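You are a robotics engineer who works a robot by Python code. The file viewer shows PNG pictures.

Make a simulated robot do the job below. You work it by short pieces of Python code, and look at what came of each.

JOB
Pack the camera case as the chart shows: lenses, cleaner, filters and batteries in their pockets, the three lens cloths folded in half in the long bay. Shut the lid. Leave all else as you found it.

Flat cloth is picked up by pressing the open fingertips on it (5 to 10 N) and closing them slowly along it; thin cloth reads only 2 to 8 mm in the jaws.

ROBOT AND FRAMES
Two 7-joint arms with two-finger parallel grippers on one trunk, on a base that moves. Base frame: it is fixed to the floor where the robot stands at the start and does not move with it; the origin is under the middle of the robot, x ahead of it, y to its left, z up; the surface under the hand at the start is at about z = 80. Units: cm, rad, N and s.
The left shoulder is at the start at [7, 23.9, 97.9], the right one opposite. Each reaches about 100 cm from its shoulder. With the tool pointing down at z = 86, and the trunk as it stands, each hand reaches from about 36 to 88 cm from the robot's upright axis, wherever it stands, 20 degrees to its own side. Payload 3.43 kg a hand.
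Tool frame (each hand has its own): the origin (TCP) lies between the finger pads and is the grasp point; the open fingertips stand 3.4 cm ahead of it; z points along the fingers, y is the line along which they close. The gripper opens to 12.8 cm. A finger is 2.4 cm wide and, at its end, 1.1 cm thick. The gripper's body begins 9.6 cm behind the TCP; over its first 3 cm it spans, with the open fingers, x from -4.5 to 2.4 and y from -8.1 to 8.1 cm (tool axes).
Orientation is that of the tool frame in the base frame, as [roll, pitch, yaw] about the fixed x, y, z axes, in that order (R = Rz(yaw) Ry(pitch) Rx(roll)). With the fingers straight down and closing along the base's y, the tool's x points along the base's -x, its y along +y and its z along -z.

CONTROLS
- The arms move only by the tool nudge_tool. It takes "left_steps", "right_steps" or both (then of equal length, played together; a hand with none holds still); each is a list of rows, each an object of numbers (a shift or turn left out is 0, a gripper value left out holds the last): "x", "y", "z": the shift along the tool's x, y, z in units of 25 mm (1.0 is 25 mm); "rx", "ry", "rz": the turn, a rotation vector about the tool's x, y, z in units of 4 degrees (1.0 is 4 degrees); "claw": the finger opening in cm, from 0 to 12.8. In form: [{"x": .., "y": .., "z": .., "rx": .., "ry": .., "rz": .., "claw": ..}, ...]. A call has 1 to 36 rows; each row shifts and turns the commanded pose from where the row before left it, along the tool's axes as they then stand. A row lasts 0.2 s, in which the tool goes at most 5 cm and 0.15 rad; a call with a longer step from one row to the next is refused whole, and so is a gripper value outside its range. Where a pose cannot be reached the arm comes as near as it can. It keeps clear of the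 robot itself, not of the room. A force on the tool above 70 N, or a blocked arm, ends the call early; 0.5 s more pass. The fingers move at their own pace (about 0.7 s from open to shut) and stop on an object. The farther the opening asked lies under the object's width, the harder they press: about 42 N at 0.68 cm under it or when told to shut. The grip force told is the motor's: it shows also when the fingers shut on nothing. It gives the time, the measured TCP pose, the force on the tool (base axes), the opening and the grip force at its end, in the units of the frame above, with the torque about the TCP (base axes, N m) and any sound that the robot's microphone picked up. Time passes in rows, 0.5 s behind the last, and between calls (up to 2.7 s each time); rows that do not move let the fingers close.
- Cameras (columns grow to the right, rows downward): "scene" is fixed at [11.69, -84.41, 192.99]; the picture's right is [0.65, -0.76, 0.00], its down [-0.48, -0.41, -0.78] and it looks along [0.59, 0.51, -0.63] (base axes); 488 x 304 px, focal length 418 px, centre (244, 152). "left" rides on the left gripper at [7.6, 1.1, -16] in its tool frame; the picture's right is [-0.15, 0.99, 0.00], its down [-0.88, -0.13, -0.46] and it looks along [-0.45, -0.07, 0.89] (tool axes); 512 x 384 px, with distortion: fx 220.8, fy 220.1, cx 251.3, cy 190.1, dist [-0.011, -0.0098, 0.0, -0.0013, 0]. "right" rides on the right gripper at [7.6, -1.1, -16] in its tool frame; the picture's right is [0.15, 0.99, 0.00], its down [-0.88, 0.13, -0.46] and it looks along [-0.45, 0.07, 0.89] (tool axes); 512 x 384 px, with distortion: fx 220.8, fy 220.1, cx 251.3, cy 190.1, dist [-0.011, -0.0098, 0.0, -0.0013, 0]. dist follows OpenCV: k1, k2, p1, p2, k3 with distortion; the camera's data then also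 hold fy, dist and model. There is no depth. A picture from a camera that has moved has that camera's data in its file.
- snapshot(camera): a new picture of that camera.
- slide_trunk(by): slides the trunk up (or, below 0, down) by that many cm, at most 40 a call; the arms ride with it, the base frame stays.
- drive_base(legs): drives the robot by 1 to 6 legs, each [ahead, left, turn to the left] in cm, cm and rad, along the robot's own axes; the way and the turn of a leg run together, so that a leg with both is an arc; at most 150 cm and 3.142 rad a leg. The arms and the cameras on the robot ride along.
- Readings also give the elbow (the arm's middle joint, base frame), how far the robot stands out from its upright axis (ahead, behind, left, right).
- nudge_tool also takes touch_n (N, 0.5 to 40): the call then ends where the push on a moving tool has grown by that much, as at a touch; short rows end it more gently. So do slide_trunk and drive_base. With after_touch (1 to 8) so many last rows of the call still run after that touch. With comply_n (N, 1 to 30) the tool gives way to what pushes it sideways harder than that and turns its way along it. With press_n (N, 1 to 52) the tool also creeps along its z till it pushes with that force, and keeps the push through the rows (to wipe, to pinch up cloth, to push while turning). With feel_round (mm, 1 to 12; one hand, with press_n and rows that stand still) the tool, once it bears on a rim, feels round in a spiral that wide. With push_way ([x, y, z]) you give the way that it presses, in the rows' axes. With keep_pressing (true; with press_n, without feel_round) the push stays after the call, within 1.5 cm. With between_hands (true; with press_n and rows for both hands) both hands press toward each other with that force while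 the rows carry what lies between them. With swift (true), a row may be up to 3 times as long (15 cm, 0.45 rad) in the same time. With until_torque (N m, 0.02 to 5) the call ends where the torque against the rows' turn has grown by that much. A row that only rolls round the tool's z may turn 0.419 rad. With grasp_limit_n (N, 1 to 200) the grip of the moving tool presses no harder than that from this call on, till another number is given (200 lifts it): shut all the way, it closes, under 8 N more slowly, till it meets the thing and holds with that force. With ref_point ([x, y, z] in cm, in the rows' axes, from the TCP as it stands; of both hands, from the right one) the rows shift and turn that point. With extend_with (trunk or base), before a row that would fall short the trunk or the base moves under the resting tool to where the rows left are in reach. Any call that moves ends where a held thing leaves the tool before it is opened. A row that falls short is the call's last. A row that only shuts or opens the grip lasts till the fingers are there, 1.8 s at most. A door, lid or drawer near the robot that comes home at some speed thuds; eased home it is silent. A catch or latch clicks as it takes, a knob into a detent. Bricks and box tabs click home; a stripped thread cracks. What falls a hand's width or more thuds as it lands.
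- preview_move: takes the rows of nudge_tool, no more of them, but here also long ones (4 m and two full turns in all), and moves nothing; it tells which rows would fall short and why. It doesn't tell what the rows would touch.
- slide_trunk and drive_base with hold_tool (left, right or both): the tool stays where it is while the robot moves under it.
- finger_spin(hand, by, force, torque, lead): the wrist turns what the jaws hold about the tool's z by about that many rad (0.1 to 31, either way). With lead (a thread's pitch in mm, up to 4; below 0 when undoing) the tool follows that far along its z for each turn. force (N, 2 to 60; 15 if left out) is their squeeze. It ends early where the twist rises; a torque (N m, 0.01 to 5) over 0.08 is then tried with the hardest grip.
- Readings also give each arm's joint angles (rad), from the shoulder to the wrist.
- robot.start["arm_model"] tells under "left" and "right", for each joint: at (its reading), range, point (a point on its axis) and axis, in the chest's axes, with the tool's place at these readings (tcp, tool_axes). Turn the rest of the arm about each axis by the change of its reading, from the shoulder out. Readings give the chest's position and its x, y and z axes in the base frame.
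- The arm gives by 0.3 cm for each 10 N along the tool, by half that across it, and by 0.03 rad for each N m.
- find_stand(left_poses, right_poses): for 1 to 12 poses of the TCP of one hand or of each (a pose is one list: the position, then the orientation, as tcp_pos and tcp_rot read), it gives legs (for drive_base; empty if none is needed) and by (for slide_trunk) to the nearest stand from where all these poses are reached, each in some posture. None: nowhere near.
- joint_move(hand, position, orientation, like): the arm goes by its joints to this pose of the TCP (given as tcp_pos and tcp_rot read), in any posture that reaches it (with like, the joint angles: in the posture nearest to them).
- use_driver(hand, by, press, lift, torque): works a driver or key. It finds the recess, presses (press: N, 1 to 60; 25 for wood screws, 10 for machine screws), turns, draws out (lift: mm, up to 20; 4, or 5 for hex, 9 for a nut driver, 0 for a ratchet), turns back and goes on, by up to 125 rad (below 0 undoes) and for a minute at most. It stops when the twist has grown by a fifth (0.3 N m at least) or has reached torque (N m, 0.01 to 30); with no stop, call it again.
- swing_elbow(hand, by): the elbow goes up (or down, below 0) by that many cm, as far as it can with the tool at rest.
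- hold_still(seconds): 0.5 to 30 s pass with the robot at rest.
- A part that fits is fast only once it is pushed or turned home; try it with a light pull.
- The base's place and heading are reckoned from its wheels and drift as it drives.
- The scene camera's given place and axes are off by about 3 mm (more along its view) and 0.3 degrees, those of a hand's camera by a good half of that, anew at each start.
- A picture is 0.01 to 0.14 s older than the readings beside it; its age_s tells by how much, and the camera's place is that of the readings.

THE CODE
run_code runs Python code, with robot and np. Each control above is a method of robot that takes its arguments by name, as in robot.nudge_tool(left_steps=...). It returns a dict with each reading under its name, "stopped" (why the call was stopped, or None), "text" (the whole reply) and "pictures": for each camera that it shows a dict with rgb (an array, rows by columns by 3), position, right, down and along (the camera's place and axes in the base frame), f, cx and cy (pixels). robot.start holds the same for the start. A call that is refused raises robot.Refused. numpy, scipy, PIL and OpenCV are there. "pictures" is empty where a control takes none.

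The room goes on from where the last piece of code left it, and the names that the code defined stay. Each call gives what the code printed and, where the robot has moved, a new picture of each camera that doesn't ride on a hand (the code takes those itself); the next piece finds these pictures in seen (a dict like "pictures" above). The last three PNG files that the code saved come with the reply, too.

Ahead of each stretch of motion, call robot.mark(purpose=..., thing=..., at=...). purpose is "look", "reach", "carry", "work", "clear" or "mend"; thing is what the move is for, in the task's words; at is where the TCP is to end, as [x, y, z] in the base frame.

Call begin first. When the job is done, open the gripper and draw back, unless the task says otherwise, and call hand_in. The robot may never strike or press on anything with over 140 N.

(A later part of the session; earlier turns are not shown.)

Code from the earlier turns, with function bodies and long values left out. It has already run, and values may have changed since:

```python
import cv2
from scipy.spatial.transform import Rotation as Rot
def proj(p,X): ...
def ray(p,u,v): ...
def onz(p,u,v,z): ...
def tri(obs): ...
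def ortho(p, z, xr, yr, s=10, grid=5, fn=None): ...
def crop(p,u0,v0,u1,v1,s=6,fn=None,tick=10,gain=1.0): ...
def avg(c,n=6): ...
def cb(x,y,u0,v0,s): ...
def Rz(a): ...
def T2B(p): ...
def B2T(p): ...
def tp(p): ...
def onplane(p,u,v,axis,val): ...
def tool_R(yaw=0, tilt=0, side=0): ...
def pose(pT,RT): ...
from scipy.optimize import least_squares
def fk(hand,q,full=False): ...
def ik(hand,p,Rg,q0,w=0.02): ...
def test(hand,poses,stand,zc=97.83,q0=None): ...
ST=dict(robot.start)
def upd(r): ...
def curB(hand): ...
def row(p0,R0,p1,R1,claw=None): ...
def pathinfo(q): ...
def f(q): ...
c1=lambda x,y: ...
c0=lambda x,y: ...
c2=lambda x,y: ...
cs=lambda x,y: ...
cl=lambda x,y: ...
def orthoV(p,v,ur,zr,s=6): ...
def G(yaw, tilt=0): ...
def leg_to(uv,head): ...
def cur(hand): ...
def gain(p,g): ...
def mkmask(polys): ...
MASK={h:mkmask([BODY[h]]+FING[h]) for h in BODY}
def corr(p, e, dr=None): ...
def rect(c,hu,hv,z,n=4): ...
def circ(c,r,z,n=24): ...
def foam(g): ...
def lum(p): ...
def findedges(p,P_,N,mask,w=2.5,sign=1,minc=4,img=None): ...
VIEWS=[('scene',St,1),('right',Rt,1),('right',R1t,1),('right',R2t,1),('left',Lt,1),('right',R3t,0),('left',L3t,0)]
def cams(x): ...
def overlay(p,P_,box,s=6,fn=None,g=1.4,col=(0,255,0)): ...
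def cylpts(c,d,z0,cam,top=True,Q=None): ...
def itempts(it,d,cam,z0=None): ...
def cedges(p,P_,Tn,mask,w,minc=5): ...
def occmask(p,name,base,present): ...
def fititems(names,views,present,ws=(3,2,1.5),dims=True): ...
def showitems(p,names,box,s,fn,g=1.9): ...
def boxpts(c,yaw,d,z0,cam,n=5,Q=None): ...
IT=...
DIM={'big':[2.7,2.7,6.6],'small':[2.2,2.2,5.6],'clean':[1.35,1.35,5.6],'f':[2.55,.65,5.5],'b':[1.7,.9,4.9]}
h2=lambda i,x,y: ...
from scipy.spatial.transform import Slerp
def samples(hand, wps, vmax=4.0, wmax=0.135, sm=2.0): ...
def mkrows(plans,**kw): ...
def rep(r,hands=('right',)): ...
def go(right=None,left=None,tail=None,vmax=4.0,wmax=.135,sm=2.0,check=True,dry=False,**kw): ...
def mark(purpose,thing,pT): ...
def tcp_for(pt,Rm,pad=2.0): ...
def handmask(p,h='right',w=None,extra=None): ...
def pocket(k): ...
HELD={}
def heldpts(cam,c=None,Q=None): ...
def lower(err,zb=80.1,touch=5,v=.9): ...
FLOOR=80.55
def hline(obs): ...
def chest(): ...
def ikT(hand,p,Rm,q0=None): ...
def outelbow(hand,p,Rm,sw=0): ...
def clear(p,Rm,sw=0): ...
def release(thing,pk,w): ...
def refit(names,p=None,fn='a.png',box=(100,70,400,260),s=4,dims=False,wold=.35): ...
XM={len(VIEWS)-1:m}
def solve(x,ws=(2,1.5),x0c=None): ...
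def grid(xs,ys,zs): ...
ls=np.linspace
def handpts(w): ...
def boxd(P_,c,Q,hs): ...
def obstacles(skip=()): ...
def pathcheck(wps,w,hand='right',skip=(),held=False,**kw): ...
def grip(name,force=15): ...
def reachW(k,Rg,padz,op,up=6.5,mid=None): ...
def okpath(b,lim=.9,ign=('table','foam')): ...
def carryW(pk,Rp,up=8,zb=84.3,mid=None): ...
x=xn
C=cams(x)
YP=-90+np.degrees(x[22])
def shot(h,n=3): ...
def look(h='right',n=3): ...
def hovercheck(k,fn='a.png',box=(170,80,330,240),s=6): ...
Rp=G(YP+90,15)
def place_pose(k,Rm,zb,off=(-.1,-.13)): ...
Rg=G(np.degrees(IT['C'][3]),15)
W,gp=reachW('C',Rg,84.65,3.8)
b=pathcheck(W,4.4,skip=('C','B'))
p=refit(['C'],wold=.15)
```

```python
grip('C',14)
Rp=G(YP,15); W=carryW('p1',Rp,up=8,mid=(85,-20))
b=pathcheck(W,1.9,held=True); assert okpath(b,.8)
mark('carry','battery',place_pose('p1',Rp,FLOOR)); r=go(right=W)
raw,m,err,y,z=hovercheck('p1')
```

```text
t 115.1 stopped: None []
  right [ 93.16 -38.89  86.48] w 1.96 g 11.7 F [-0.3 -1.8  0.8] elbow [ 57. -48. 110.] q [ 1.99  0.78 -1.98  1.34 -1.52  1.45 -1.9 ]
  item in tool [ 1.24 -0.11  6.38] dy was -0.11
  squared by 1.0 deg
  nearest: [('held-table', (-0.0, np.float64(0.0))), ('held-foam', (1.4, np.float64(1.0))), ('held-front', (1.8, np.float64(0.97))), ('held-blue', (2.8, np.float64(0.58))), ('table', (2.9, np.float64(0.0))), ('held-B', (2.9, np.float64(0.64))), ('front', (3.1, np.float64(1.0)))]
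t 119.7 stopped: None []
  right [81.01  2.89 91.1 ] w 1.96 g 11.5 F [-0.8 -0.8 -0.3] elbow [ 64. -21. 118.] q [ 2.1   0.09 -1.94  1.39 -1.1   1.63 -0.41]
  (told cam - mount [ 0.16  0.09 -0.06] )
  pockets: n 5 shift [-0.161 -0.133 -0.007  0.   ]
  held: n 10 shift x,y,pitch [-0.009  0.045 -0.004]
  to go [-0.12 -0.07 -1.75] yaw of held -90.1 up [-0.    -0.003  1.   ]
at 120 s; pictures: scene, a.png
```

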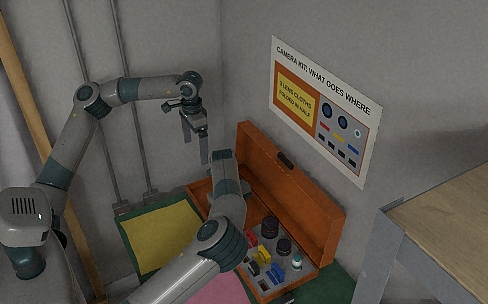

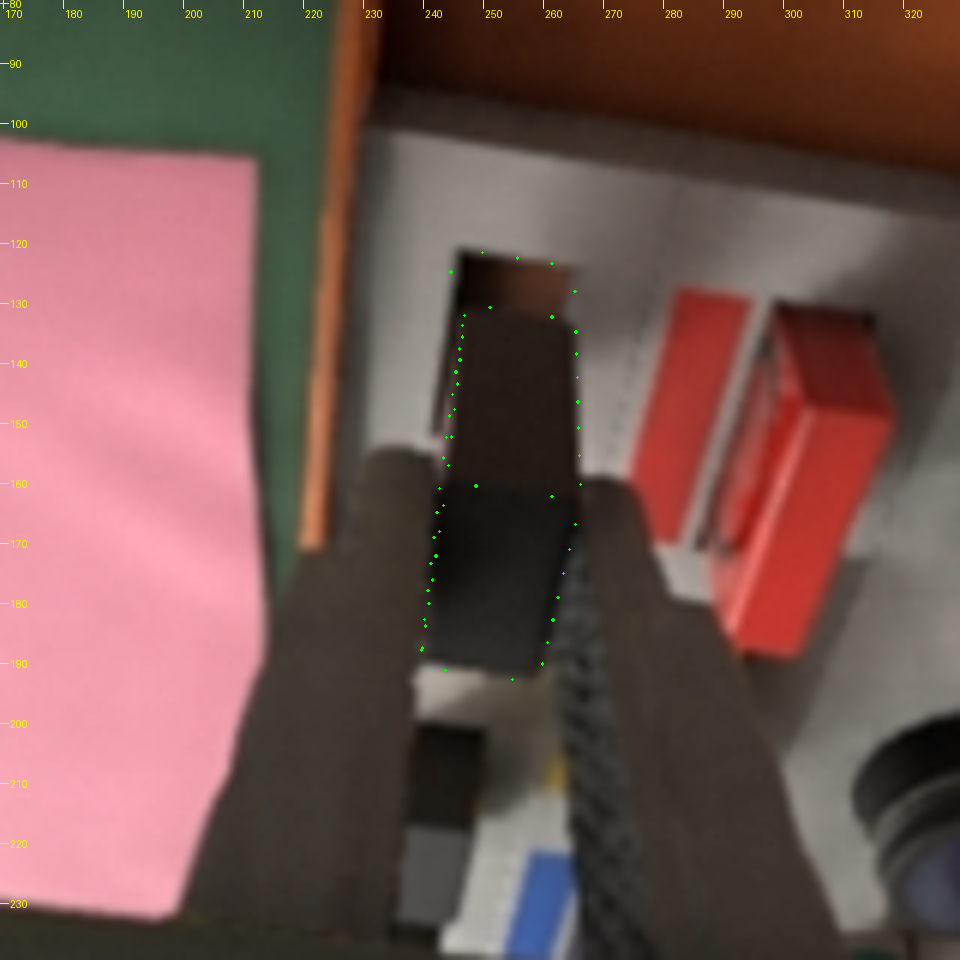

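```python
DIM['b'][1]=.94
r=lower([-.08,-.07],touch=4)
p=look(); crop(p,170,80,330,240,5,'a.png',gain=1.3)
```

```text
t 122.4 stopped: stopped in row 7 (right hand): the force on the tool changed by as much as was asked; the commanded pose now lies on the row's line, as far along as the tool got []
  right [80.92  2.75 87.06] w 1.96 g 12.2 F [-1.  -1.1  1.3] elbow [ 65. -21. 116.] q [ 2.05  0.09 -1.96  1.44 -1.14  1.58 -0.37]
  bottom at [80.91  2.32 80.58]
  (told cam - mount [ 0.15  0.07 -0.07] )
at 122 s; pictures: scene, a.png
```

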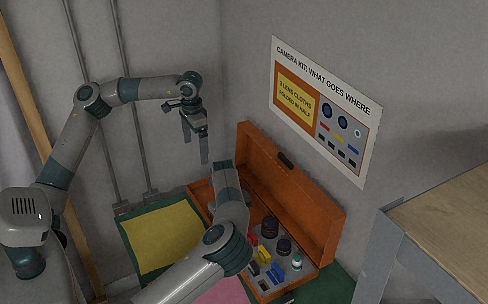

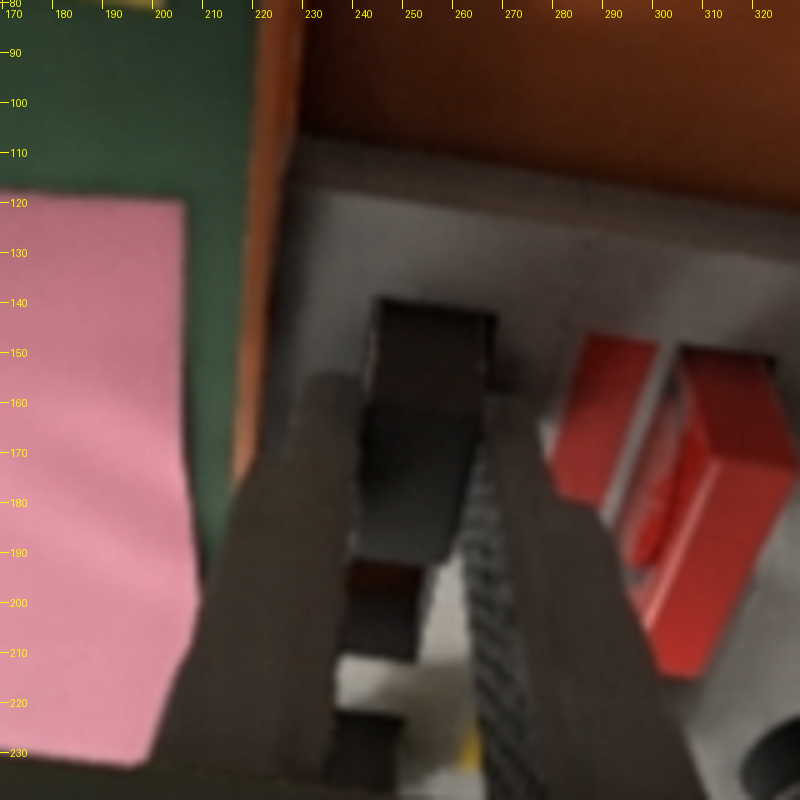

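```python
release('battery','p1',2.6)
IT['D'][1]-=.1; IT['D'][2]-=.12
Rg=G(np.degrees(IT['D'][3]),30); W,gp=reachW('D',Rg,84.55,3.8,mid=(87,-22,95))
b=pathcheck(W,2.6,skip=('C','D')); print(clear(gp,Rg)); assert okpath(b,ign=('table','foam','front'))
mark('reach','battery',gp); r=go(right=W); print(gp); p=refit(['D'],wold=.15)
```

```text
t 122.8 stopped: None []
  right [80.91  2.79 87.07] w 2.64 g 0.1 F [-0.6 -0.6  0.6] elbow [ 65. -21. 116.] q [ 2.05  0.09 -1.96  1.44 -1.14  1.58 -0.37]
  nearest: [('front', (0.2, np.float64(0.0))), ('foam', (0.6, np.float64(0.0))), ('red', (1.4, np.float64(0.0))), ('wall', (1.7, np.float64(1.0))), ('table', (2.7, np.float64(1.0))), ('clean', (4.5, np.float64(0.42))), ('yellow', (4.5, np.float64(0.25)))]
arm 1.9 shelf 4.4 wall 2.9 reach 67.5
t 128.2 stopped: None []
  right [101.82 -43.26  86.19] w 3.86 g 0.1 F [-1.3 -0.6  1.2] elbow [ 58. -48. 108.] q [ 1.94  0.76 -2.01  1.2  -1.66  1.15 -2.24]
[101.91495137 -43.12236398  86.28205081]
  (told cam - mount [-0.09  0.18  0.01] )
D [102.8  -43.46] yaw -24.6 140
at 128 s; pictures: scene, a.png
```

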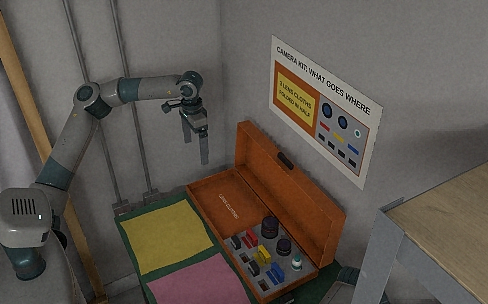

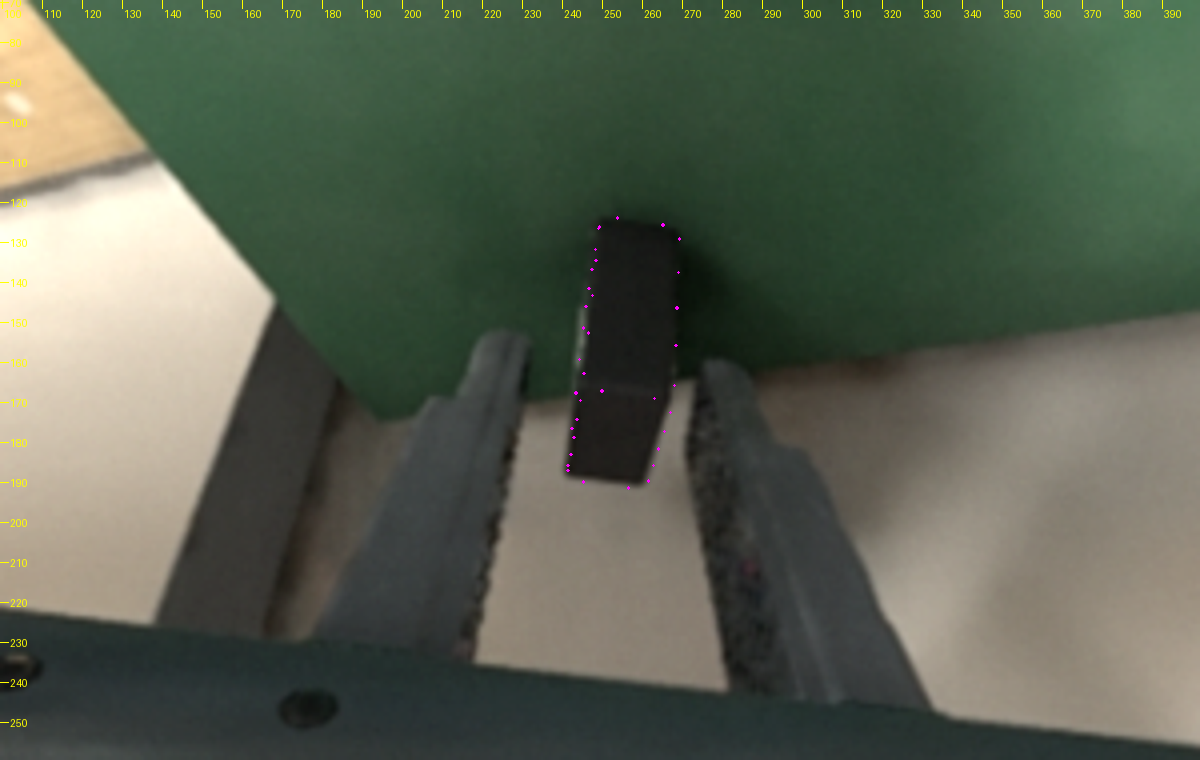

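```python
def labels(l):
    g=x[21:]; parts=[rect((g[7]-l[0],g[8]-i*g[9]),l[1],l[2],g[0]+l[3],4) for i in range(3)]
    P_=np.vstack([a for a,b in parts]); N=np.vstack([b for a,b in parts]); c=np.array([86,-7,0.]); Q=Rz(g[1]); return (P_-c)@Q.T+c,np.cross(N@Q.T,[0,0,1.])
LB=np.array([2.0,.68,2.8,0.])
for w in(2,1.5):
    E=[cedges(p,*labels(LB),XM.get(i,MASK[VIEWS[i][0]]),w,15) for i,p in enumerate(C)]
    LB=least_squares(lambda l:np.concatenate([((proj(p,labels(l)[0][ok])[0]-e[ok])*n[ok]).sum(1)/.4 for p,(e,n,ok) in zip(C,E)]+[[l[3]/.05]]),LB,loss='cauchy').x
print('labels',LB.round(3))
def labelshift(raw,m,fn='b.png'):
    p=corr(raw,x[:6]); P0,Tn=labels(LB); y=np.array([-.13,-.12,0])
    for w in(3,2,1.5):
        e,n,ok=cedges(p,P0+y,Tn,m,w,12)
        y=least_squares(lambda y:np.r_[((proj(p,P0[ok]+y)[0]-e[ok])*n[ok]).sum(1)/.5,(y-[-.13,-.12,0])/[.3,.3,.04]],y,loss='cauchy').x
    print('  labels: n',ok.sum(),'shift',y.round(3)); overlay(p,(P0+y)[ok],(170,0,370,240),4,fn,1.3)
grip('D',14)
Rp=G(YP,30); pt,Rm=cur('right'); W=carryW('p2',Rp,up=8,mid=(86,-25)); W[0]=(W[0][0]+[-1.5,.6,0],)+W[0][1:]
b=pathcheck(W,1.9,held=True); assert okpath(b,.8)
mark('carry','battery',place_pose('p2',Rp,FLOOR)); r=go(right=W)
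raw,m,err,y,z=hovercheck('p2'); labelshift(raw,m)
```

```text
labels [1.989 0.687 2.777 0.078]
t 130.3 stopped: None []
  right [101.87 -42.97  86.18] w 1.94 g 12.5 F [-1.4 -1.2  1.2] elbow [ 58. -47. 108.] q [ 1.94  0.76 -2.01  1.21 -1.67  1.15 -2.23]
  item in tool [ 2.2  -0.07  5.87] dy was 0.19
  squared by 0.1 deg
  nearest: [('held-table', (-0.0, np.float64(0.0))), ('held-foam', (1.4, np.float64(1.0))), ('held-front', (1.8, np.float64(1.0))), ('wall', (2.1, np.float64(0.02))), ('held-B', (2.2, np.float64(0.9))), ('held-wall', (2.5, np.float64(0.0))), ('held-C', (2.5, np.float64(1.0)))]
t 135.5 stopped: None []
  right [80.94 -2.59 90.68] w 1.94 g 12.3 F [-0.7 -0.5 -0.2] elbow [ 64. -20. 119.] q [ 2.12  0.06 -2.04  1.42 -1.15  1.76 -0.43]
  (told cam - mount [ 0.11  0.1  -0.1 ] )
  pockets: n 12 shift [-0.146 -0.196 -0.006  0.006]
  held: n 12 shift x,y,pitch [0.062 0.062 0.   ]
  to go [-0.08  0.01 -1.62] yaw of held -89.9 up [ 0.001 -0.011  1.   ]
  labels: n 23 shift [-0.119 -0.073 -0.014]
at 136 s; pictures: scene, a.png, b.png
```

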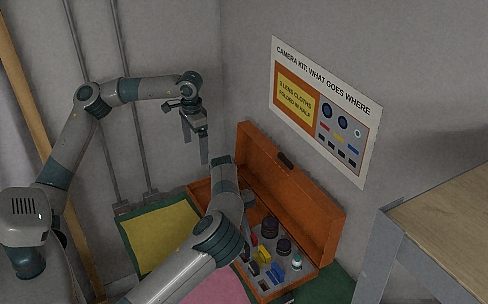

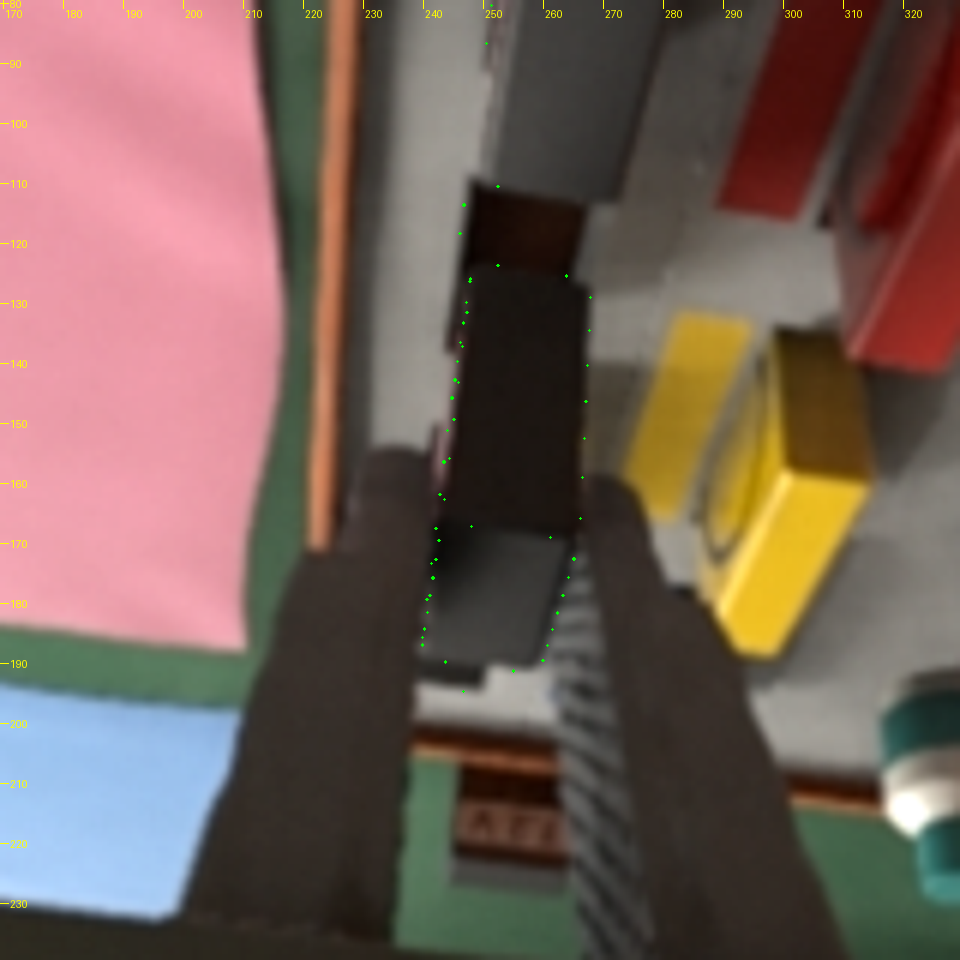

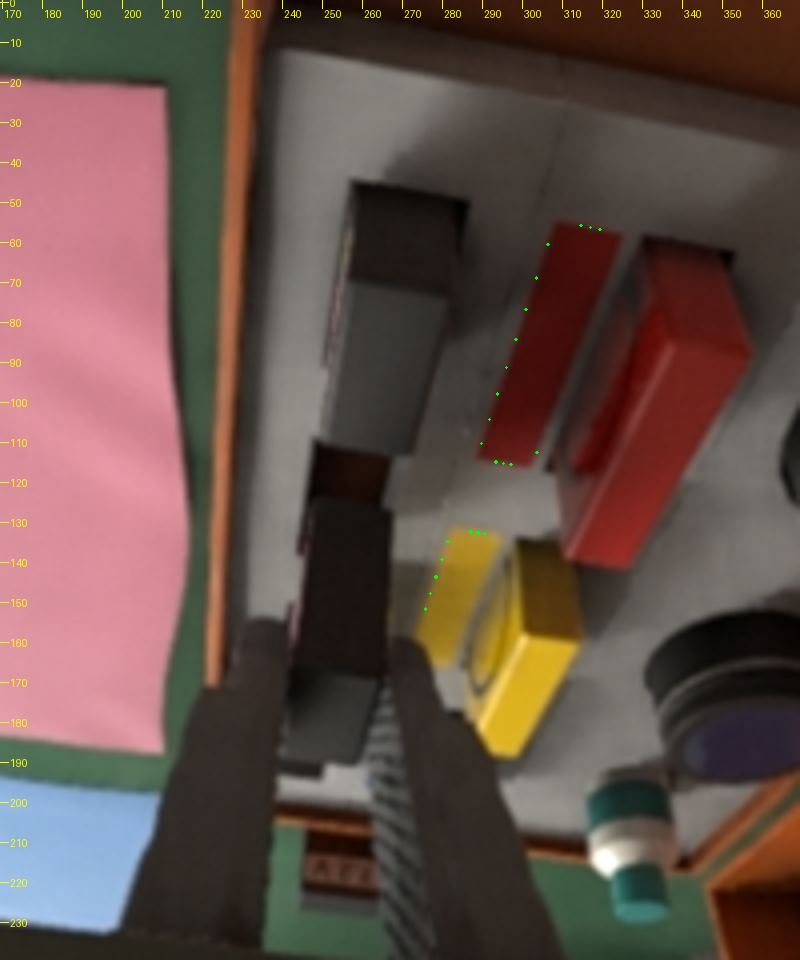

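```python
r=lower([-.06,.08],touch=4)
p=look(); crop(p,170,60,330,240,5,'a.png',gain=1.3)
```

```text
t 138.2 stopped: stopped in row 7 (right hand): the force on the tool changed by as much as was asked; the commanded pose now lies on the row's line, as far along as the tool got []
  right [80.9  -2.46 86.76] w 1.94 g 11.8 F [-1.5 -0.9  0.1] elbow [ 65. -20. 117.] q [ 2.07  0.05 -2.06  1.44 -1.18  1.72 -0.39]
  bottom at [80.87 -3.47 80.57]
  (told cam - mount [ 0.11  0.07 -0.11] )
at 138 s; pictures: scene, a.png
```

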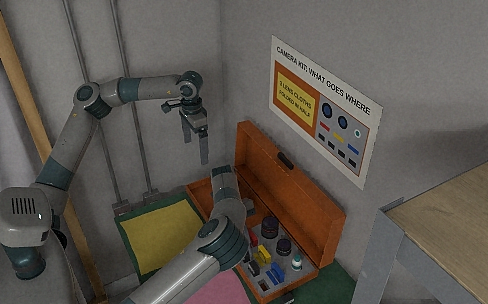

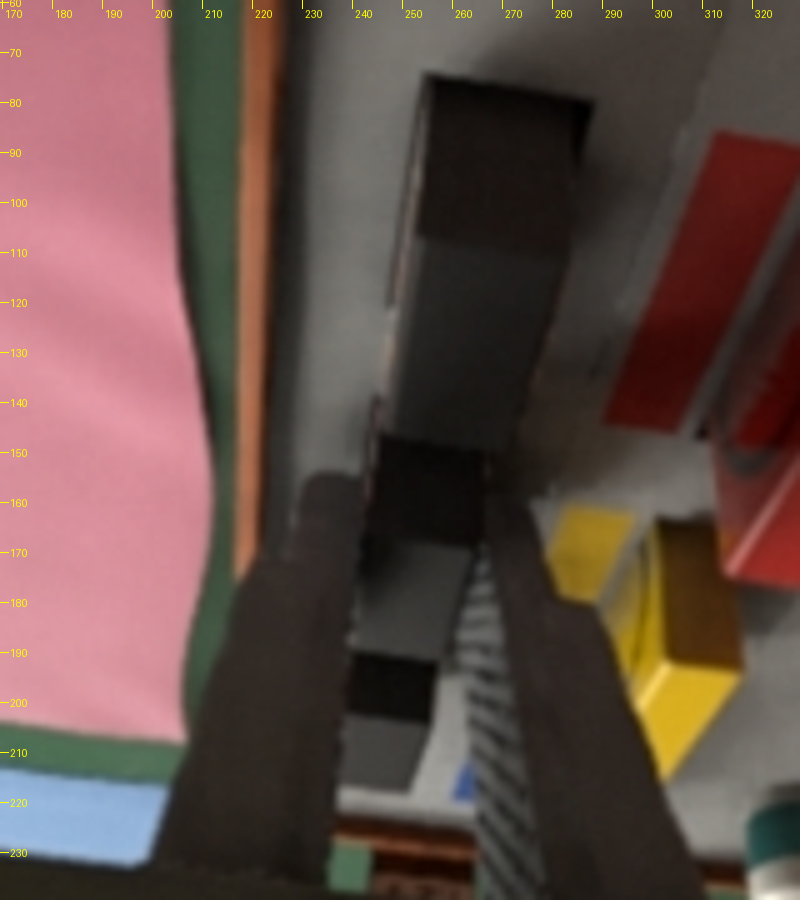

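```python
release('battery','p2',2.6)
IT['A'][1]-=.12; IT['A'][2]-=.12
Rg=G(np.degrees(IT['A'][3]),8); W,gp=reachW('A',Rg,84.7,3.3,mid=(81,-15,95))
b=pathcheck(W,2.6,skip=('A','D')); print(clear(gp,Rg)); assert okpath(b,.7,ign=('table','foam','front'))
mark('reach','battery',gp); r=go(right=W); print(gp); p=refit(['A'],wold=.15)
```

```text
t 138.6 stopped: None []
  right [80.89 -2.41 86.76] w 2.64 g 0.1 F [-0.8 -0.2 -0.5] elbow [ 65. -19. 117.] q [ 2.07  0.05 -2.06  1.44 -1.18  1.72 -0.39]
  nearest: [('front', (0.2, np.float64(0.0))), ('foam', (0.3, np.float64(0.0))), ('rside', (1.1, np.float64(1.0))), ('yellow', (1.4, np.float64(0.0))), ('red', (1.5, np.float64(0.0))), ('C', (2.1, np.float64(0.0))), ('B', (2.2, np.float64(0.0)))]
arm 3.4 shelf 23.2 wall 20.5 reach 54.9
t 144.0 stopped: None []
  right [ 83.35 -23.19  86.68] w 3.34 g 0.0 F [-1.   0.4  1. ] elbow [ 57. -48. 110.] q [ 1.98  0.79 -1.83  1.75 -1.4   1.47 -2.22]
[ 83.50114504 -23.09288194  86.68053614]
  (told cam - mount [-0.14  0.13 -0.02] )
A [ 83.72 -23.05] yaw 0.6 145
at 144 s; pictures: scene, a.png
```

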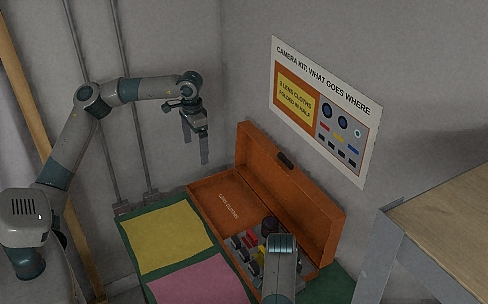

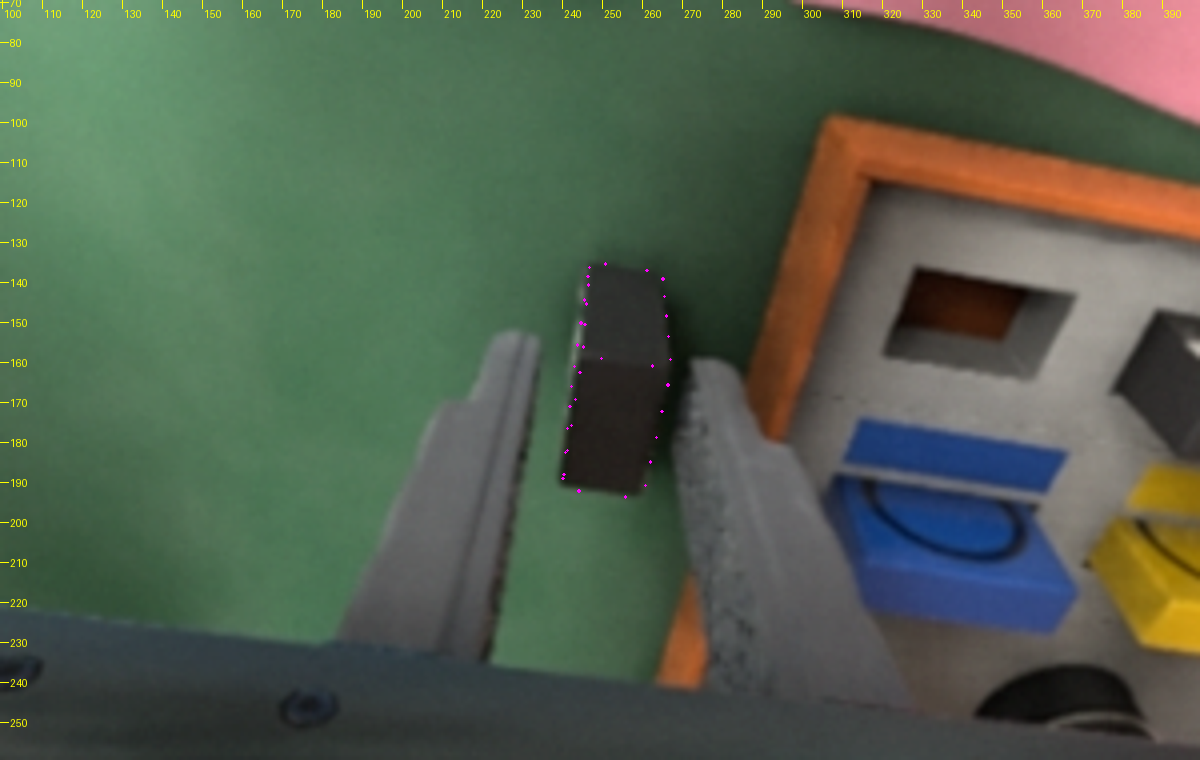

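```python
grip('A',14)
Rp=G(YP,8); pt,Rm=cur('right'); top=place_pose('p4',Rp,86.8); hv=place_pose('p4',Rp,84.5)
W=[(pt+[0,0,6.5],G(-12,8),None,2.5),((pt+top)/2+[-.5,0,3.8],G(-55,8)),(top,Rp),(hv,Rp,None,1.6)]
b=pathcheck(W,1.9,held=True); assert okpath(b,.8)
mark('carry','battery',place_pose('p4',Rp,FLOOR)); r=go(right=W)
raw,m,err,y,z=hovercheck('p4'); labelshift(raw,m)
```

```text
t 145.4 stopped: None []
  right [ 83.37 -23.14  86.65] w 1.96 g 11.2 F [ 0.  -0.1  1. ] elbow [ 57. -48. 110.] q [ 1.98  0.79 -1.83  1.75 -1.4   1.47 -2.23]
  item in tool [0.59 0.07 6.63] dy was 0.12
  squared by 0.4 deg
  nearest: [('held-table', (-0.0, np.float64(0.0))), ('rside', (1.4, np.float64(0.0))), ('held-foam', (1.6, np.float64(1.0))), ('held-front', (1.7, np.float64(0.98))), ('held-rside', (1.8, np.float64(1.0))), ('held-B', (2.5, np.float64(1.0))), ('foam', (2.8, np.float64(0.0)))]
t 149.3 stopped: None []
  right [ 80.95 -14.63  91.12] w 1.96 g 11.0 F [-0.5 -0.5  0. ] elbow [ 60. -38. 117.] q [ 2.13  0.51 -1.96  1.65 -1.17  1.57 -0.55]
  (told cam - mount [ 0.18  0.08 -0.03] )
  pockets: n 21 shift [-0.199 -0.183 -0.049 -0.003]
  held: n 10 shift x,y,pitch [ 0.061 -0.007 -0.001]
  to go [-0.13 -0.18 -1.65] yaw of held -90.1 up [0.002 0.001 1.   ]
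  labels: n 14 shift [-0.126 -0.12  -0.009]
at 149 s; pictures: scene, a.png, b.png
```

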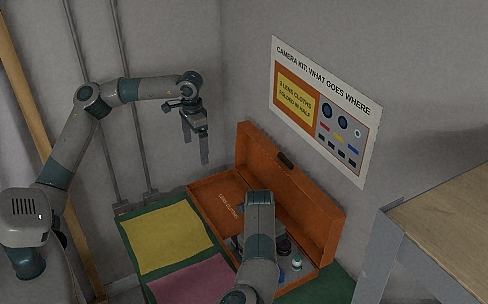

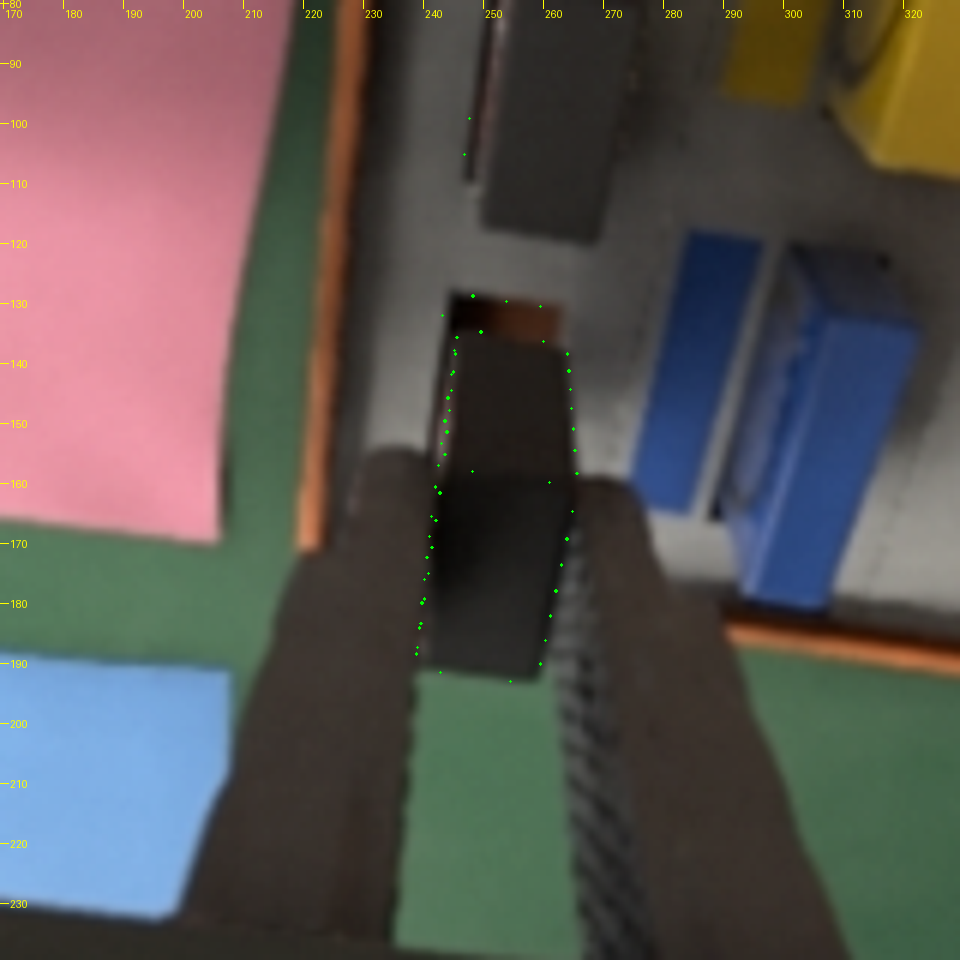

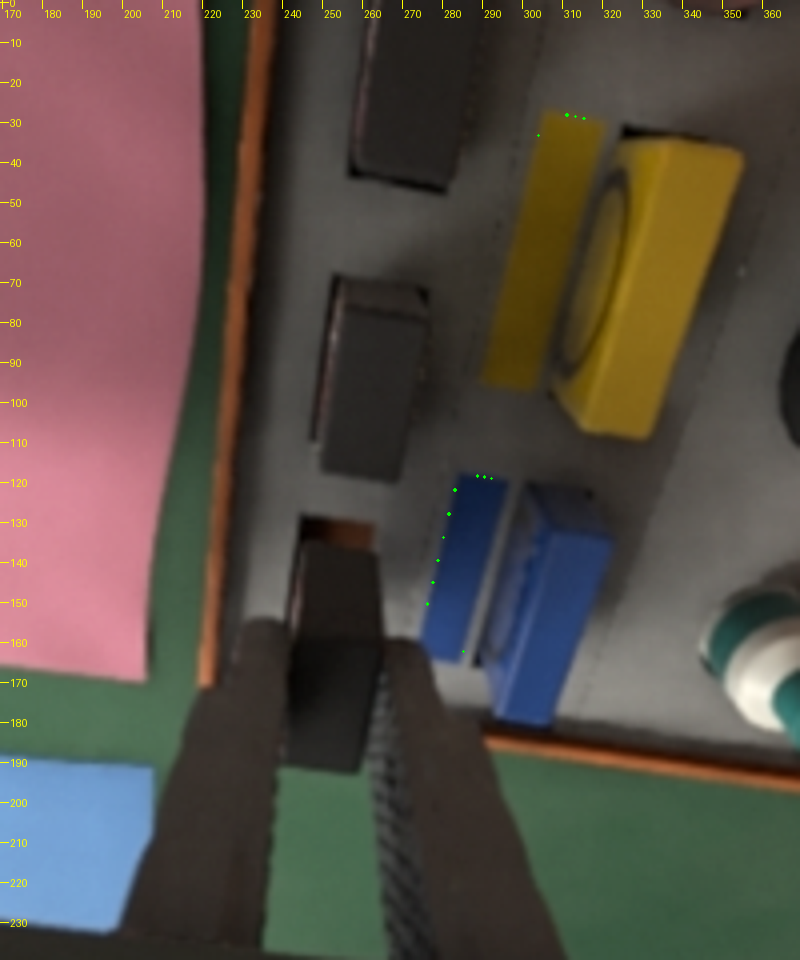

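```python
r=lower([-.09,-.13],touch=4)
p=look(); crop(p,170,60,330,240,4,'a.png',gain=1.3)
import colorsys
def clothmask(p,k):
    hsv=cv2.cvtColor(cv2.GaussianBlur(p['rgb'],(0,0),.7),cv2.COLOR_RGB2HSV).astype(int); H,S_,V=hsv[...,0],hsv[...,1],hsv[...,2]
    return {'y':(H>=17)&(H<=32)&(S_>110)&(V>70),'p':((H>=160)|(H<=2))&(S_>55)&(S_<150)&(V>70),'b':(H>=98)&(H<=115)&(S_>70)&(V>90)}[k]
ortho(C[1],80.1,(46,80),(-56,40),s=14,grid=5,fn='b.png')
ortho(gain(C[6],1.3),84.1,(74,104),(0,40),s=24,grid=2,fn='c.png')
```

```text
t 151.9 stopped: stopped in row 7 (right hand): the force on the tool changed by as much as was asked; the commanded pose now lies on the row's line, as far along as the tool got []
  right [ 80.83 -14.75  87.24] w 1.96 g 10.7 F [ 0.1 -0.1  0.5] elbow [ 61. -39. 116.] q [ 2.09  0.52 -1.99  1.7  -1.21  1.51 -0.52]
  bottom at [ 80.83 -15.1   80.59]
  (told cam - mount [ 0.17  0.1  -0.05] )
at 152 s; pictures: scene, a.png, b.png, c.png
```

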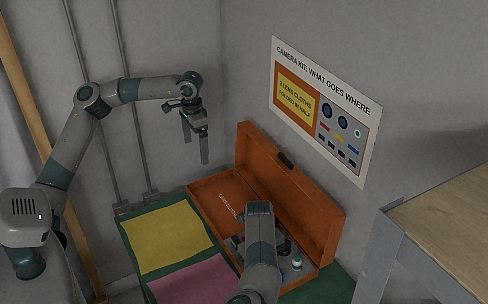

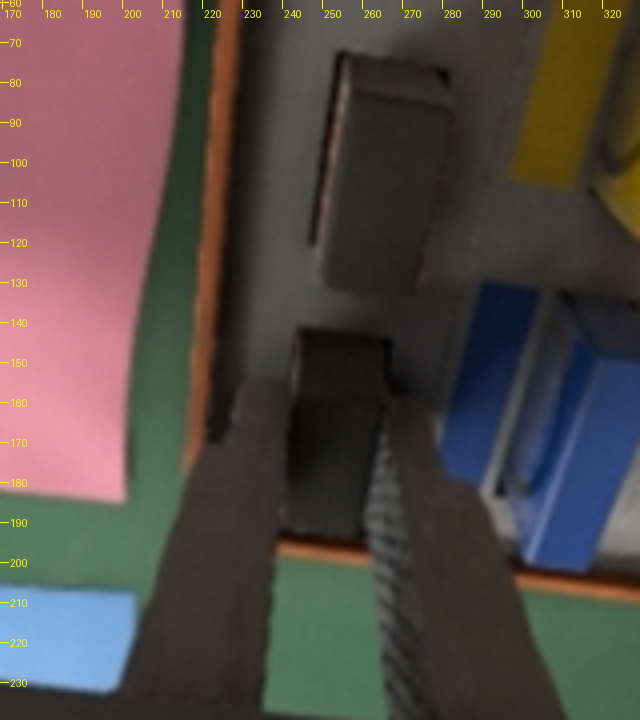

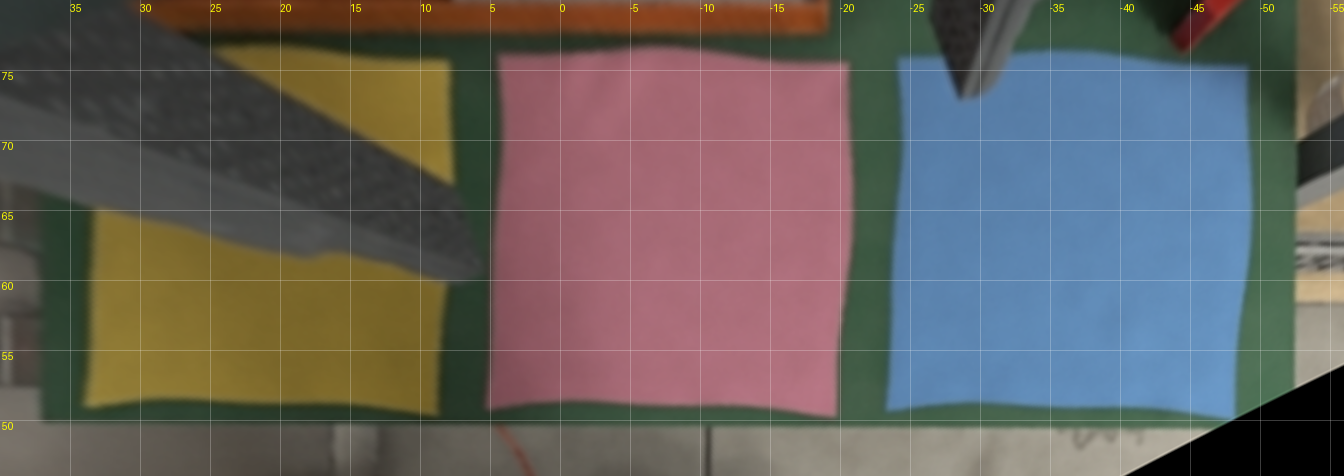

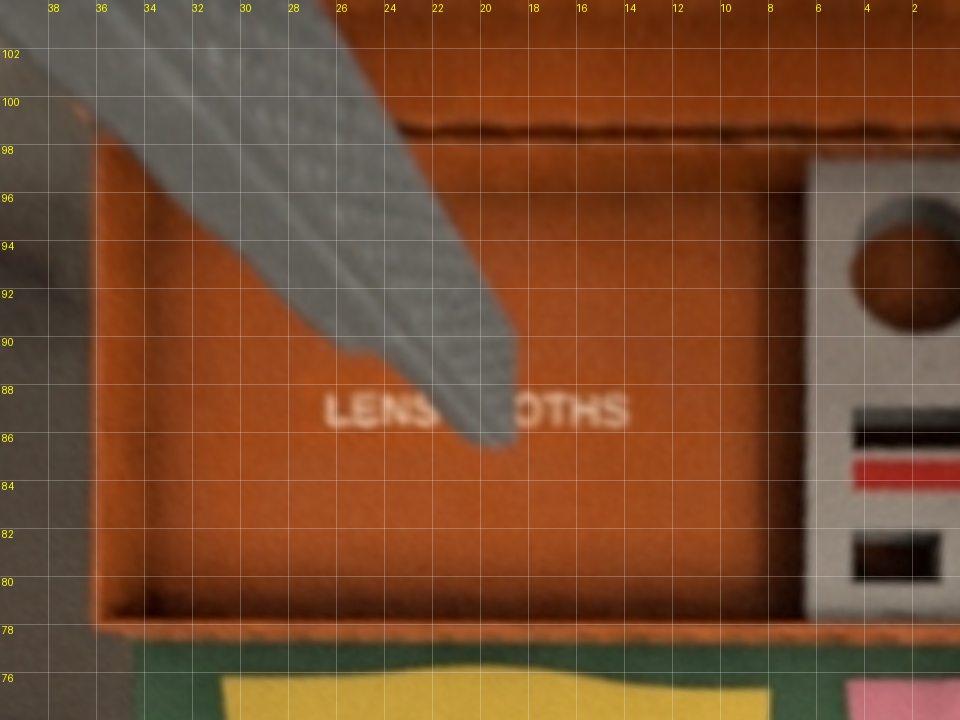

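```python
def jac(hand,q):
    p,Q=fk(hand,q); J=np.zeros((6,7))
    for i in range(7):
        d=np.zeros(7); d[i]=1e-5; p2,Q2=fk(hand,q+d); J[:3,i]=(p2-p)/1e-5/100; J[3:,i]=Rot.from_matrix(Q2@Q.T).as_rotvec()/1e-5
    return p,Q,J
def track(hand,q,poses,c,n=12):
    q=np.array(q,float); els=[]
    for pg,Rg_ in poses:
        p0,R0=fk(hand,q); sl=Slerp([0,1],Rot.from_matrix([R0,Rg_]))
        for s in ls(0,1,n+1)[1:]:
            for it in range(2):
                p,Q,J=jac(hand,q); e=np.r_[(p0+(np.array(pg)-c-p0)*s-p)/100,Rot.from_matrix(sl(s).as_matrix()@Q.T).as_rotvec()]
                q=q+np.linalg.pinv(J)@e
            els.append(fk(hand,q,True)[2][3]+c)
        print('   ',hand,np.round(pg,1),'q',q.round(2),'elbow',els[-1].round(0))
    return q,np.array(els)
c0_=chest()[0]; print(c0_)
track('left',[2.276,.202,-1.838,1.265,-.887,1.689,-2.131],[([81.9,32.05,104.12],G(0))],c0_); print('  real 2.27 0.65 -1.92 1.42 -1.05 1.76 -2.43')
track('right',[1.98,.79,-1.83,1.75,-1.4,1.47,-2.23],[([83.4,-23,93],G(-12,8)),([80.95,-14.63,91.12],G(-90,8))],c0_); print('  real 2.13 0.51 -1.96 1.65 -1.17 1.57 -0.55')
def HL(lean=6,back=0): return Rot.from_euler('y',-np.radians(back)).as_matrix()@G(90,-lean)
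def HR(lean=6,back=0): return Rot.from_euler('y',-np.radians(back)).as_matrix()@G(-90,-lean)
def tip(pT,Rm): return np.array(pT,float)-3.4*Rm[:,2]
for sv in(3.8,-5):
    c=c0_.copy(); c[1]=sv; print('stand',sv)
    track('left',ST['left_joint angles'],[(tip([63.6,31.3,90],HL()),HL()),(tip([63.6,31.3,80],HL()),HL()),(tip([94,31.3,93],HL(6,25)),HL(6,25)),(tip([84,31.3,82],HL(6,25)),HL(6,25)),(tip([63.6,2.5,80],HL()),HL()),(tip([63.6,-26,80],HL(10)),HL(10))],c)
    track('right',ST['right_joint angles'],[(tip([63.6,10.3,80],HR()),HR()),(tip([94,10.3,93],HR(6,25)),HR(6,25)),(tip([84,10.3,82],HR(6,25)),HR(6,25)),(tip([63.6,-18.6,80],HR()),HR()),(tip([63.6,-47,80],HR(0)),HR(0))],c)
for lean in(0,4,8):
    pt,Rm=cur('right')
    go(right=[(pt+[0,0,8],Rm),(tip([63.6,10.3,90],HR(lean)),HR(lean))],left=[([70,34,98],G(45)),(tip([63.6,31.3,90],HL(lean)),HL(lean))],dry=True)
```

```text
[20.13941425  3.85450301 97.59      ]
    left [ 81.9  32.  104.1] q [ 2.27  0.64 -1.93  1.4  -1.05  1.75 -2.44] elbow [ 55.  51. 120.]
  real 2.27 0.65 -1.92 1.42 -1.05 1.76 -2.43
    right [ 83.4 -23.   93. ] q [ 2.07  0.74 -1.82  1.67 -1.33  1.57 -2.04] elbow [ 57. -47. 113.]
    right [ 81.  -14.6  91.1] q [ 2.12  0.51 -1.96  1.64 -1.17  1.57 -0.56] elbow [ 61. -38. 117.]
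  real 2.13 0.51 -1.96 1.65 -1.17 1.57 -0.55
stand 3.8
    left [63.6 31.7 93.4] q [ 2.54  0.95 -2.22  2.18 -0.98  1.37 -0.56] elbow [ 44.  61. 119.]
    left [63.6 31.7 83.4] q [ 2.39  0.97 -2.31  2.29 -1.2   1.19 -0.48] elbow [ 46.  62. 115.]
    left [92.6 31.7 96.1] q [ 2.26  0.69 -2.16  1.55 -1.26  1.09 -0.86] elbow [ 55.  53. 118.]
    left [82.6 31.7 85.1] q [ 2.28  0.85 -2.3   2.01 -1.57  0.93 -0.49] elbow [ 51.  58. 116.]
    left [63.6  2.9 83.4] q [ 2.21  0.25 -2.02  2.11 -1.12  0.96  0.03] elbow [ 61.  36. 122.]
    left [ 63.6 -25.4  83.3] q [ 2.09 -0.33 -1.87  1.44 -0.99  1.05  0.02] elbow [ 62.  11. 116.]
    right [63.6  9.9 83.4] q [ 2.06  0.18 -1.84  2.02 -1.2   1.12  0.14] elbow [ 65. -25. 117.]
    right [92.6  9.9 96.1] q [ 2.08  0.1  -1.87  1.29 -1.37  1.22 -0.43] elbow [ 65. -21. 118.]
    right [82.6  9.9 85.1] q [ 2.07  0.16 -1.97  1.76 -1.59  1.07  0.03] elbow [ 65. -24. 117.]
    right [ 63.6 -19.   83.4] q [ 2.19  0.91 -2.05  2.31 -1.24  1.26 -0.31] elbow [ 51. -52. 113.]
    right [ 63.6 -47.   83.4] q [ 2.34  1.45 -2.14  2.03 -1.41  1.7  -1.  ] elbow [ 34. -62. 102.]
stand -5
    left [63.6 31.7 93.4] q [ 2.57  1.15 -2.23  2.11 -1.05  1.56 -0.73] elbow [ 39.  57. 113.]
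    left [63.6 31.7 83.4] q [ 2.43  1.2  -2.32  2.22 -1.24  1.39 -0.69] elbow [ 40.  58. 109.]
    left [92.6 31.7 96.1] q [ 2.25  0.82 -2.15  1.48 -1.26  1.14 -1.04] elbow [ 52.  49. 116.]
    left [82.6 31.7 85.1] q [ 2.27  1.04 -2.28  1.95 -1.53  1.01 -0.74] elbow [ 46.  55. 112.]
    left [63.6  2.9 83.4] q [ 2.23  0.47 -2.07  2.23 -1.17  1.01 -0.06] elbow [ 59.  36. 121.]
    left [ 63.6 -25.4  83.3] q [ 2.12 -0.14 -1.89  1.72 -1.05  0.98  0.08] elbow [ 63.  10. 119.]
    right [63.6  9.9 83.4] q [ 2.04 -0.02 -1.81  1.82 -1.16  1.13  0.15] elbow [ 65. -25. 117.]
    right [92.6  9.9 96.1] q [ 2.05 -0.11 -1.86  1.06 -1.33  1.25 -0.44] elbow [ 65. -21. 117.]
    right [82.6  9.9 85.1] q [ 2.06 -0.05 -1.96  1.57 -1.51  1.07  0.02] elbow [ 65. -24. 117.]
    right [ 63.6 -19.   83.4] q [ 2.15  0.68 -1.99  2.28 -1.23  1.16 -0.11] elbow [ 57. -53. 116.]
    right [ 63.6 -47.   83.4] q [ 2.31  1.3  -2.15  2.18 -1.34  1.58 -0.75] elbow [ 38. -69. 106.]
14 rows: every row is in reach
14 rows: every row is in reach
14 rows: every row is in reach
at 152 s; pictures: scene
```

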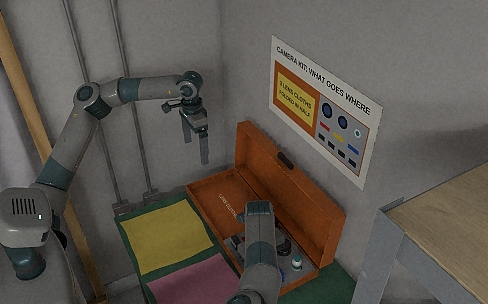

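```python
def swung(hand,q,dz):
    q=np.array(q,float); z0=fk(hand,q,True)[2][3][2]; p0,R0=fk(hand,q)
    for i in range(300):
        p,Q,J=jac(hand,q); n=np.linalg.svd(J)[2][-1]
        dzq=fk(hand,q+1e-3*n,True)[2][3][2]-fk(hand,q,True)[2][3][2]
        if fk(hand,q,True)[2][3][2]-z0>=dz: break
        q=q+.01*n*np.sign(dzq)+np.linalg.pinv(J)@np.r_[(p0-p)/100,Rot.from_matrix(R0@Q.T).as_rotvec()]
    return q
for sv,dz in((-5,7),(-5,10),(3.8,12)):
    c=c0_.copy(); c[1]=sv; q=swung('left',ST['left_joint angles'],dz); print('stand',sv,'dz',dz,q.round(2),(fk('left',q,True)[2][3]+c).round(0))
    qq,els=track('left',q,[(tip([63.6,31.3,90],HL()),HL()),(tip([63.6,31.3,80],HL()),HL()),(tip([63.6,31.3,97],HL()),HL()),(tip([94,31.3,93],HL(6,25)),HL(6,25)),(tip([84,31.3,82],HL(6,25)),HL(6,25)),(tip([63.6,2.5,80],HL()),HL()),(tip([63.6,-26,80],HL(10)),HL(10))],c)
pt,Rm=cur('right')
for vr in(14,18,24):
    go(right=[(pt+[0,0,8],Rm),(tip([63.6,vr,90],HR(0)),HR(0))],left=[([70,34,98],G(45)),(tip([63.6,31.3,90],HL(0)),HL(0))],dry=True)
```

```text
stand -5 dz 7 [ 2.51  0.52 -2.38  1.41 -0.78  1.53 -2.61] [ 51.  39. 127.]
    left [63.6 31.7 93.4] q [ 2.99  0.72 -3.    2.11 -0.72  1.08 -1.12] elbow [ 35.  47. 129.]
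    left [63.6 31.7 83.4] q [ 2.82  0.73 -3.07  2.22 -0.9   0.82 -1.03] elbow [ 40.  47. 127.]
    left [ 63.6  31.7 100.4] q [ 3.06  0.69 -2.95  1.99 -0.62  1.25 -1.17] elbow [ 33.  46. 131.]
    left [92.6 31.7 96.1] q [ 2.51  0.58 -2.75  1.48 -0.75  0.81 -1.29] elbow [ 51.  41. 126.]
    left [82.6 31.7 85.1] q [ 2.62  0.58 -3.03  1.95 -0.97  0.39 -1.05] elbow [ 47.  42. 127.]
    left [63.6  2.9 83.4] q [ 2.61  0.12 -2.59  2.23 -0.56  0.52 -0.64] elbow [ 51.  22. 133.]
    left [ 63.6 -25.4  83.3] q [ 2.48 -0.33 -2.26  1.72 -0.35  0.65 -0.44] elbow [ 53.   3. 128.]
stand -5 dz 10 [ 2.59  0.43 -2.6   1.41 -0.61  1.43 -2.73] [ 50.  35. 130.]
    left [63.6 31.7 93.4] q [ 2.99  0.44 -3.24  2.11 -0.41  0.89 -1.47] elbow [ 36.  38. 135.]
    left [63.6 31.7 83.4] q [ 2.81  0.45 -3.28  2.22 -0.5   0.6  -1.43] elbow [ 42.  38. 133.]
    left [ 63.6  31.7 100.4] q [ 3.08  0.42 -3.2   1.99 -0.35  1.09 -1.49] elbow [ 32.  37. 136.]
    left [92.6 31.7 96.1] q [ 2.56  0.42 -3.    1.48 -0.38  0.69 -1.55] elbow [ 51.  36. 129.]
    left [82.6 31.7 85.1] q [ 2.63  0.43 -3.18  1.95 -0.47  0.27 -1.49] elbow [ 49.  37. 130.]
    left [63.6  2.9 83.4] q [ 2.69 -0.04 -2.73  2.23 -0.1   0.44 -1.09] elbow [ 48.  16. 135.]
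    left [ 63.6 -25.4  83.3] q [ 2.62 -0.46 -2.41  1.72  0.12  0.62 -0.83] elbow [ 47.  -2. 129.]
stand 3.8 dz 12 [ 2.64  0.34 -2.76  1.41 -0.47  1.36 -2.84] [ 49.  41. 132.]
    left [63.6 31.7 93.4] q [ 2.95  0.15 -3.22  2.18 -0.04  0.78 -1.64] elbow [ 38.  34. 139.]
    left [63.6 31.7 83.4] q [ 2.75  0.17 -3.22  2.29 -0.06  0.47 -1.65] elbow [ 46.  35. 135.]
    left [ 63.6  31.7 100.4] q [ 3.05  0.13 -3.21  2.06 -0.03  0.99 -1.63] elbow [ 34.  34. 140.]
    left [92.6 31.7 96.1] q [ 2.58  0.16 -3.11  1.55 -0.01  0.6  -1.68] elbow [ 52.  35. 132.]
    left [82.6 31.7 85.1] q [ 2.61  0.2  -3.14  2.01 -0.04  0.17 -1.7 ] elbow [ 51.  36. 132.]
    left [63.6  2.9 83.4] q [ 2.74 -0.29 -2.68  2.11  0.31  0.51 -1.3 ] elbow [ 45.  14. 134.]
    left [ 63.6 -25.4  83.3] q [ 2.68 -0.71 -2.51  1.44  0.45  0.81 -0.96] elbow [ 43.  -2. 125.]
14 rows: every row is in reach
14 rows: every row is in reach
15 rows: left hand would fall short: row 14 (row 14: the arm would meet the other arm; short by 0.5 cm and 0.052 rad; another posture of the arm reaches the last pose; with extend_with the robot looks for a place from which the rows are in reach)
right hand would fall short: row 13, 14 (row 13: the arm would meet the other arm; short by 1.3 cm and 0.0 rad; another posture of the arm reaches the last pose; with extend_with the robot looks for a place from which the rows are in reach)
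at 152 s; pictures: scene
```

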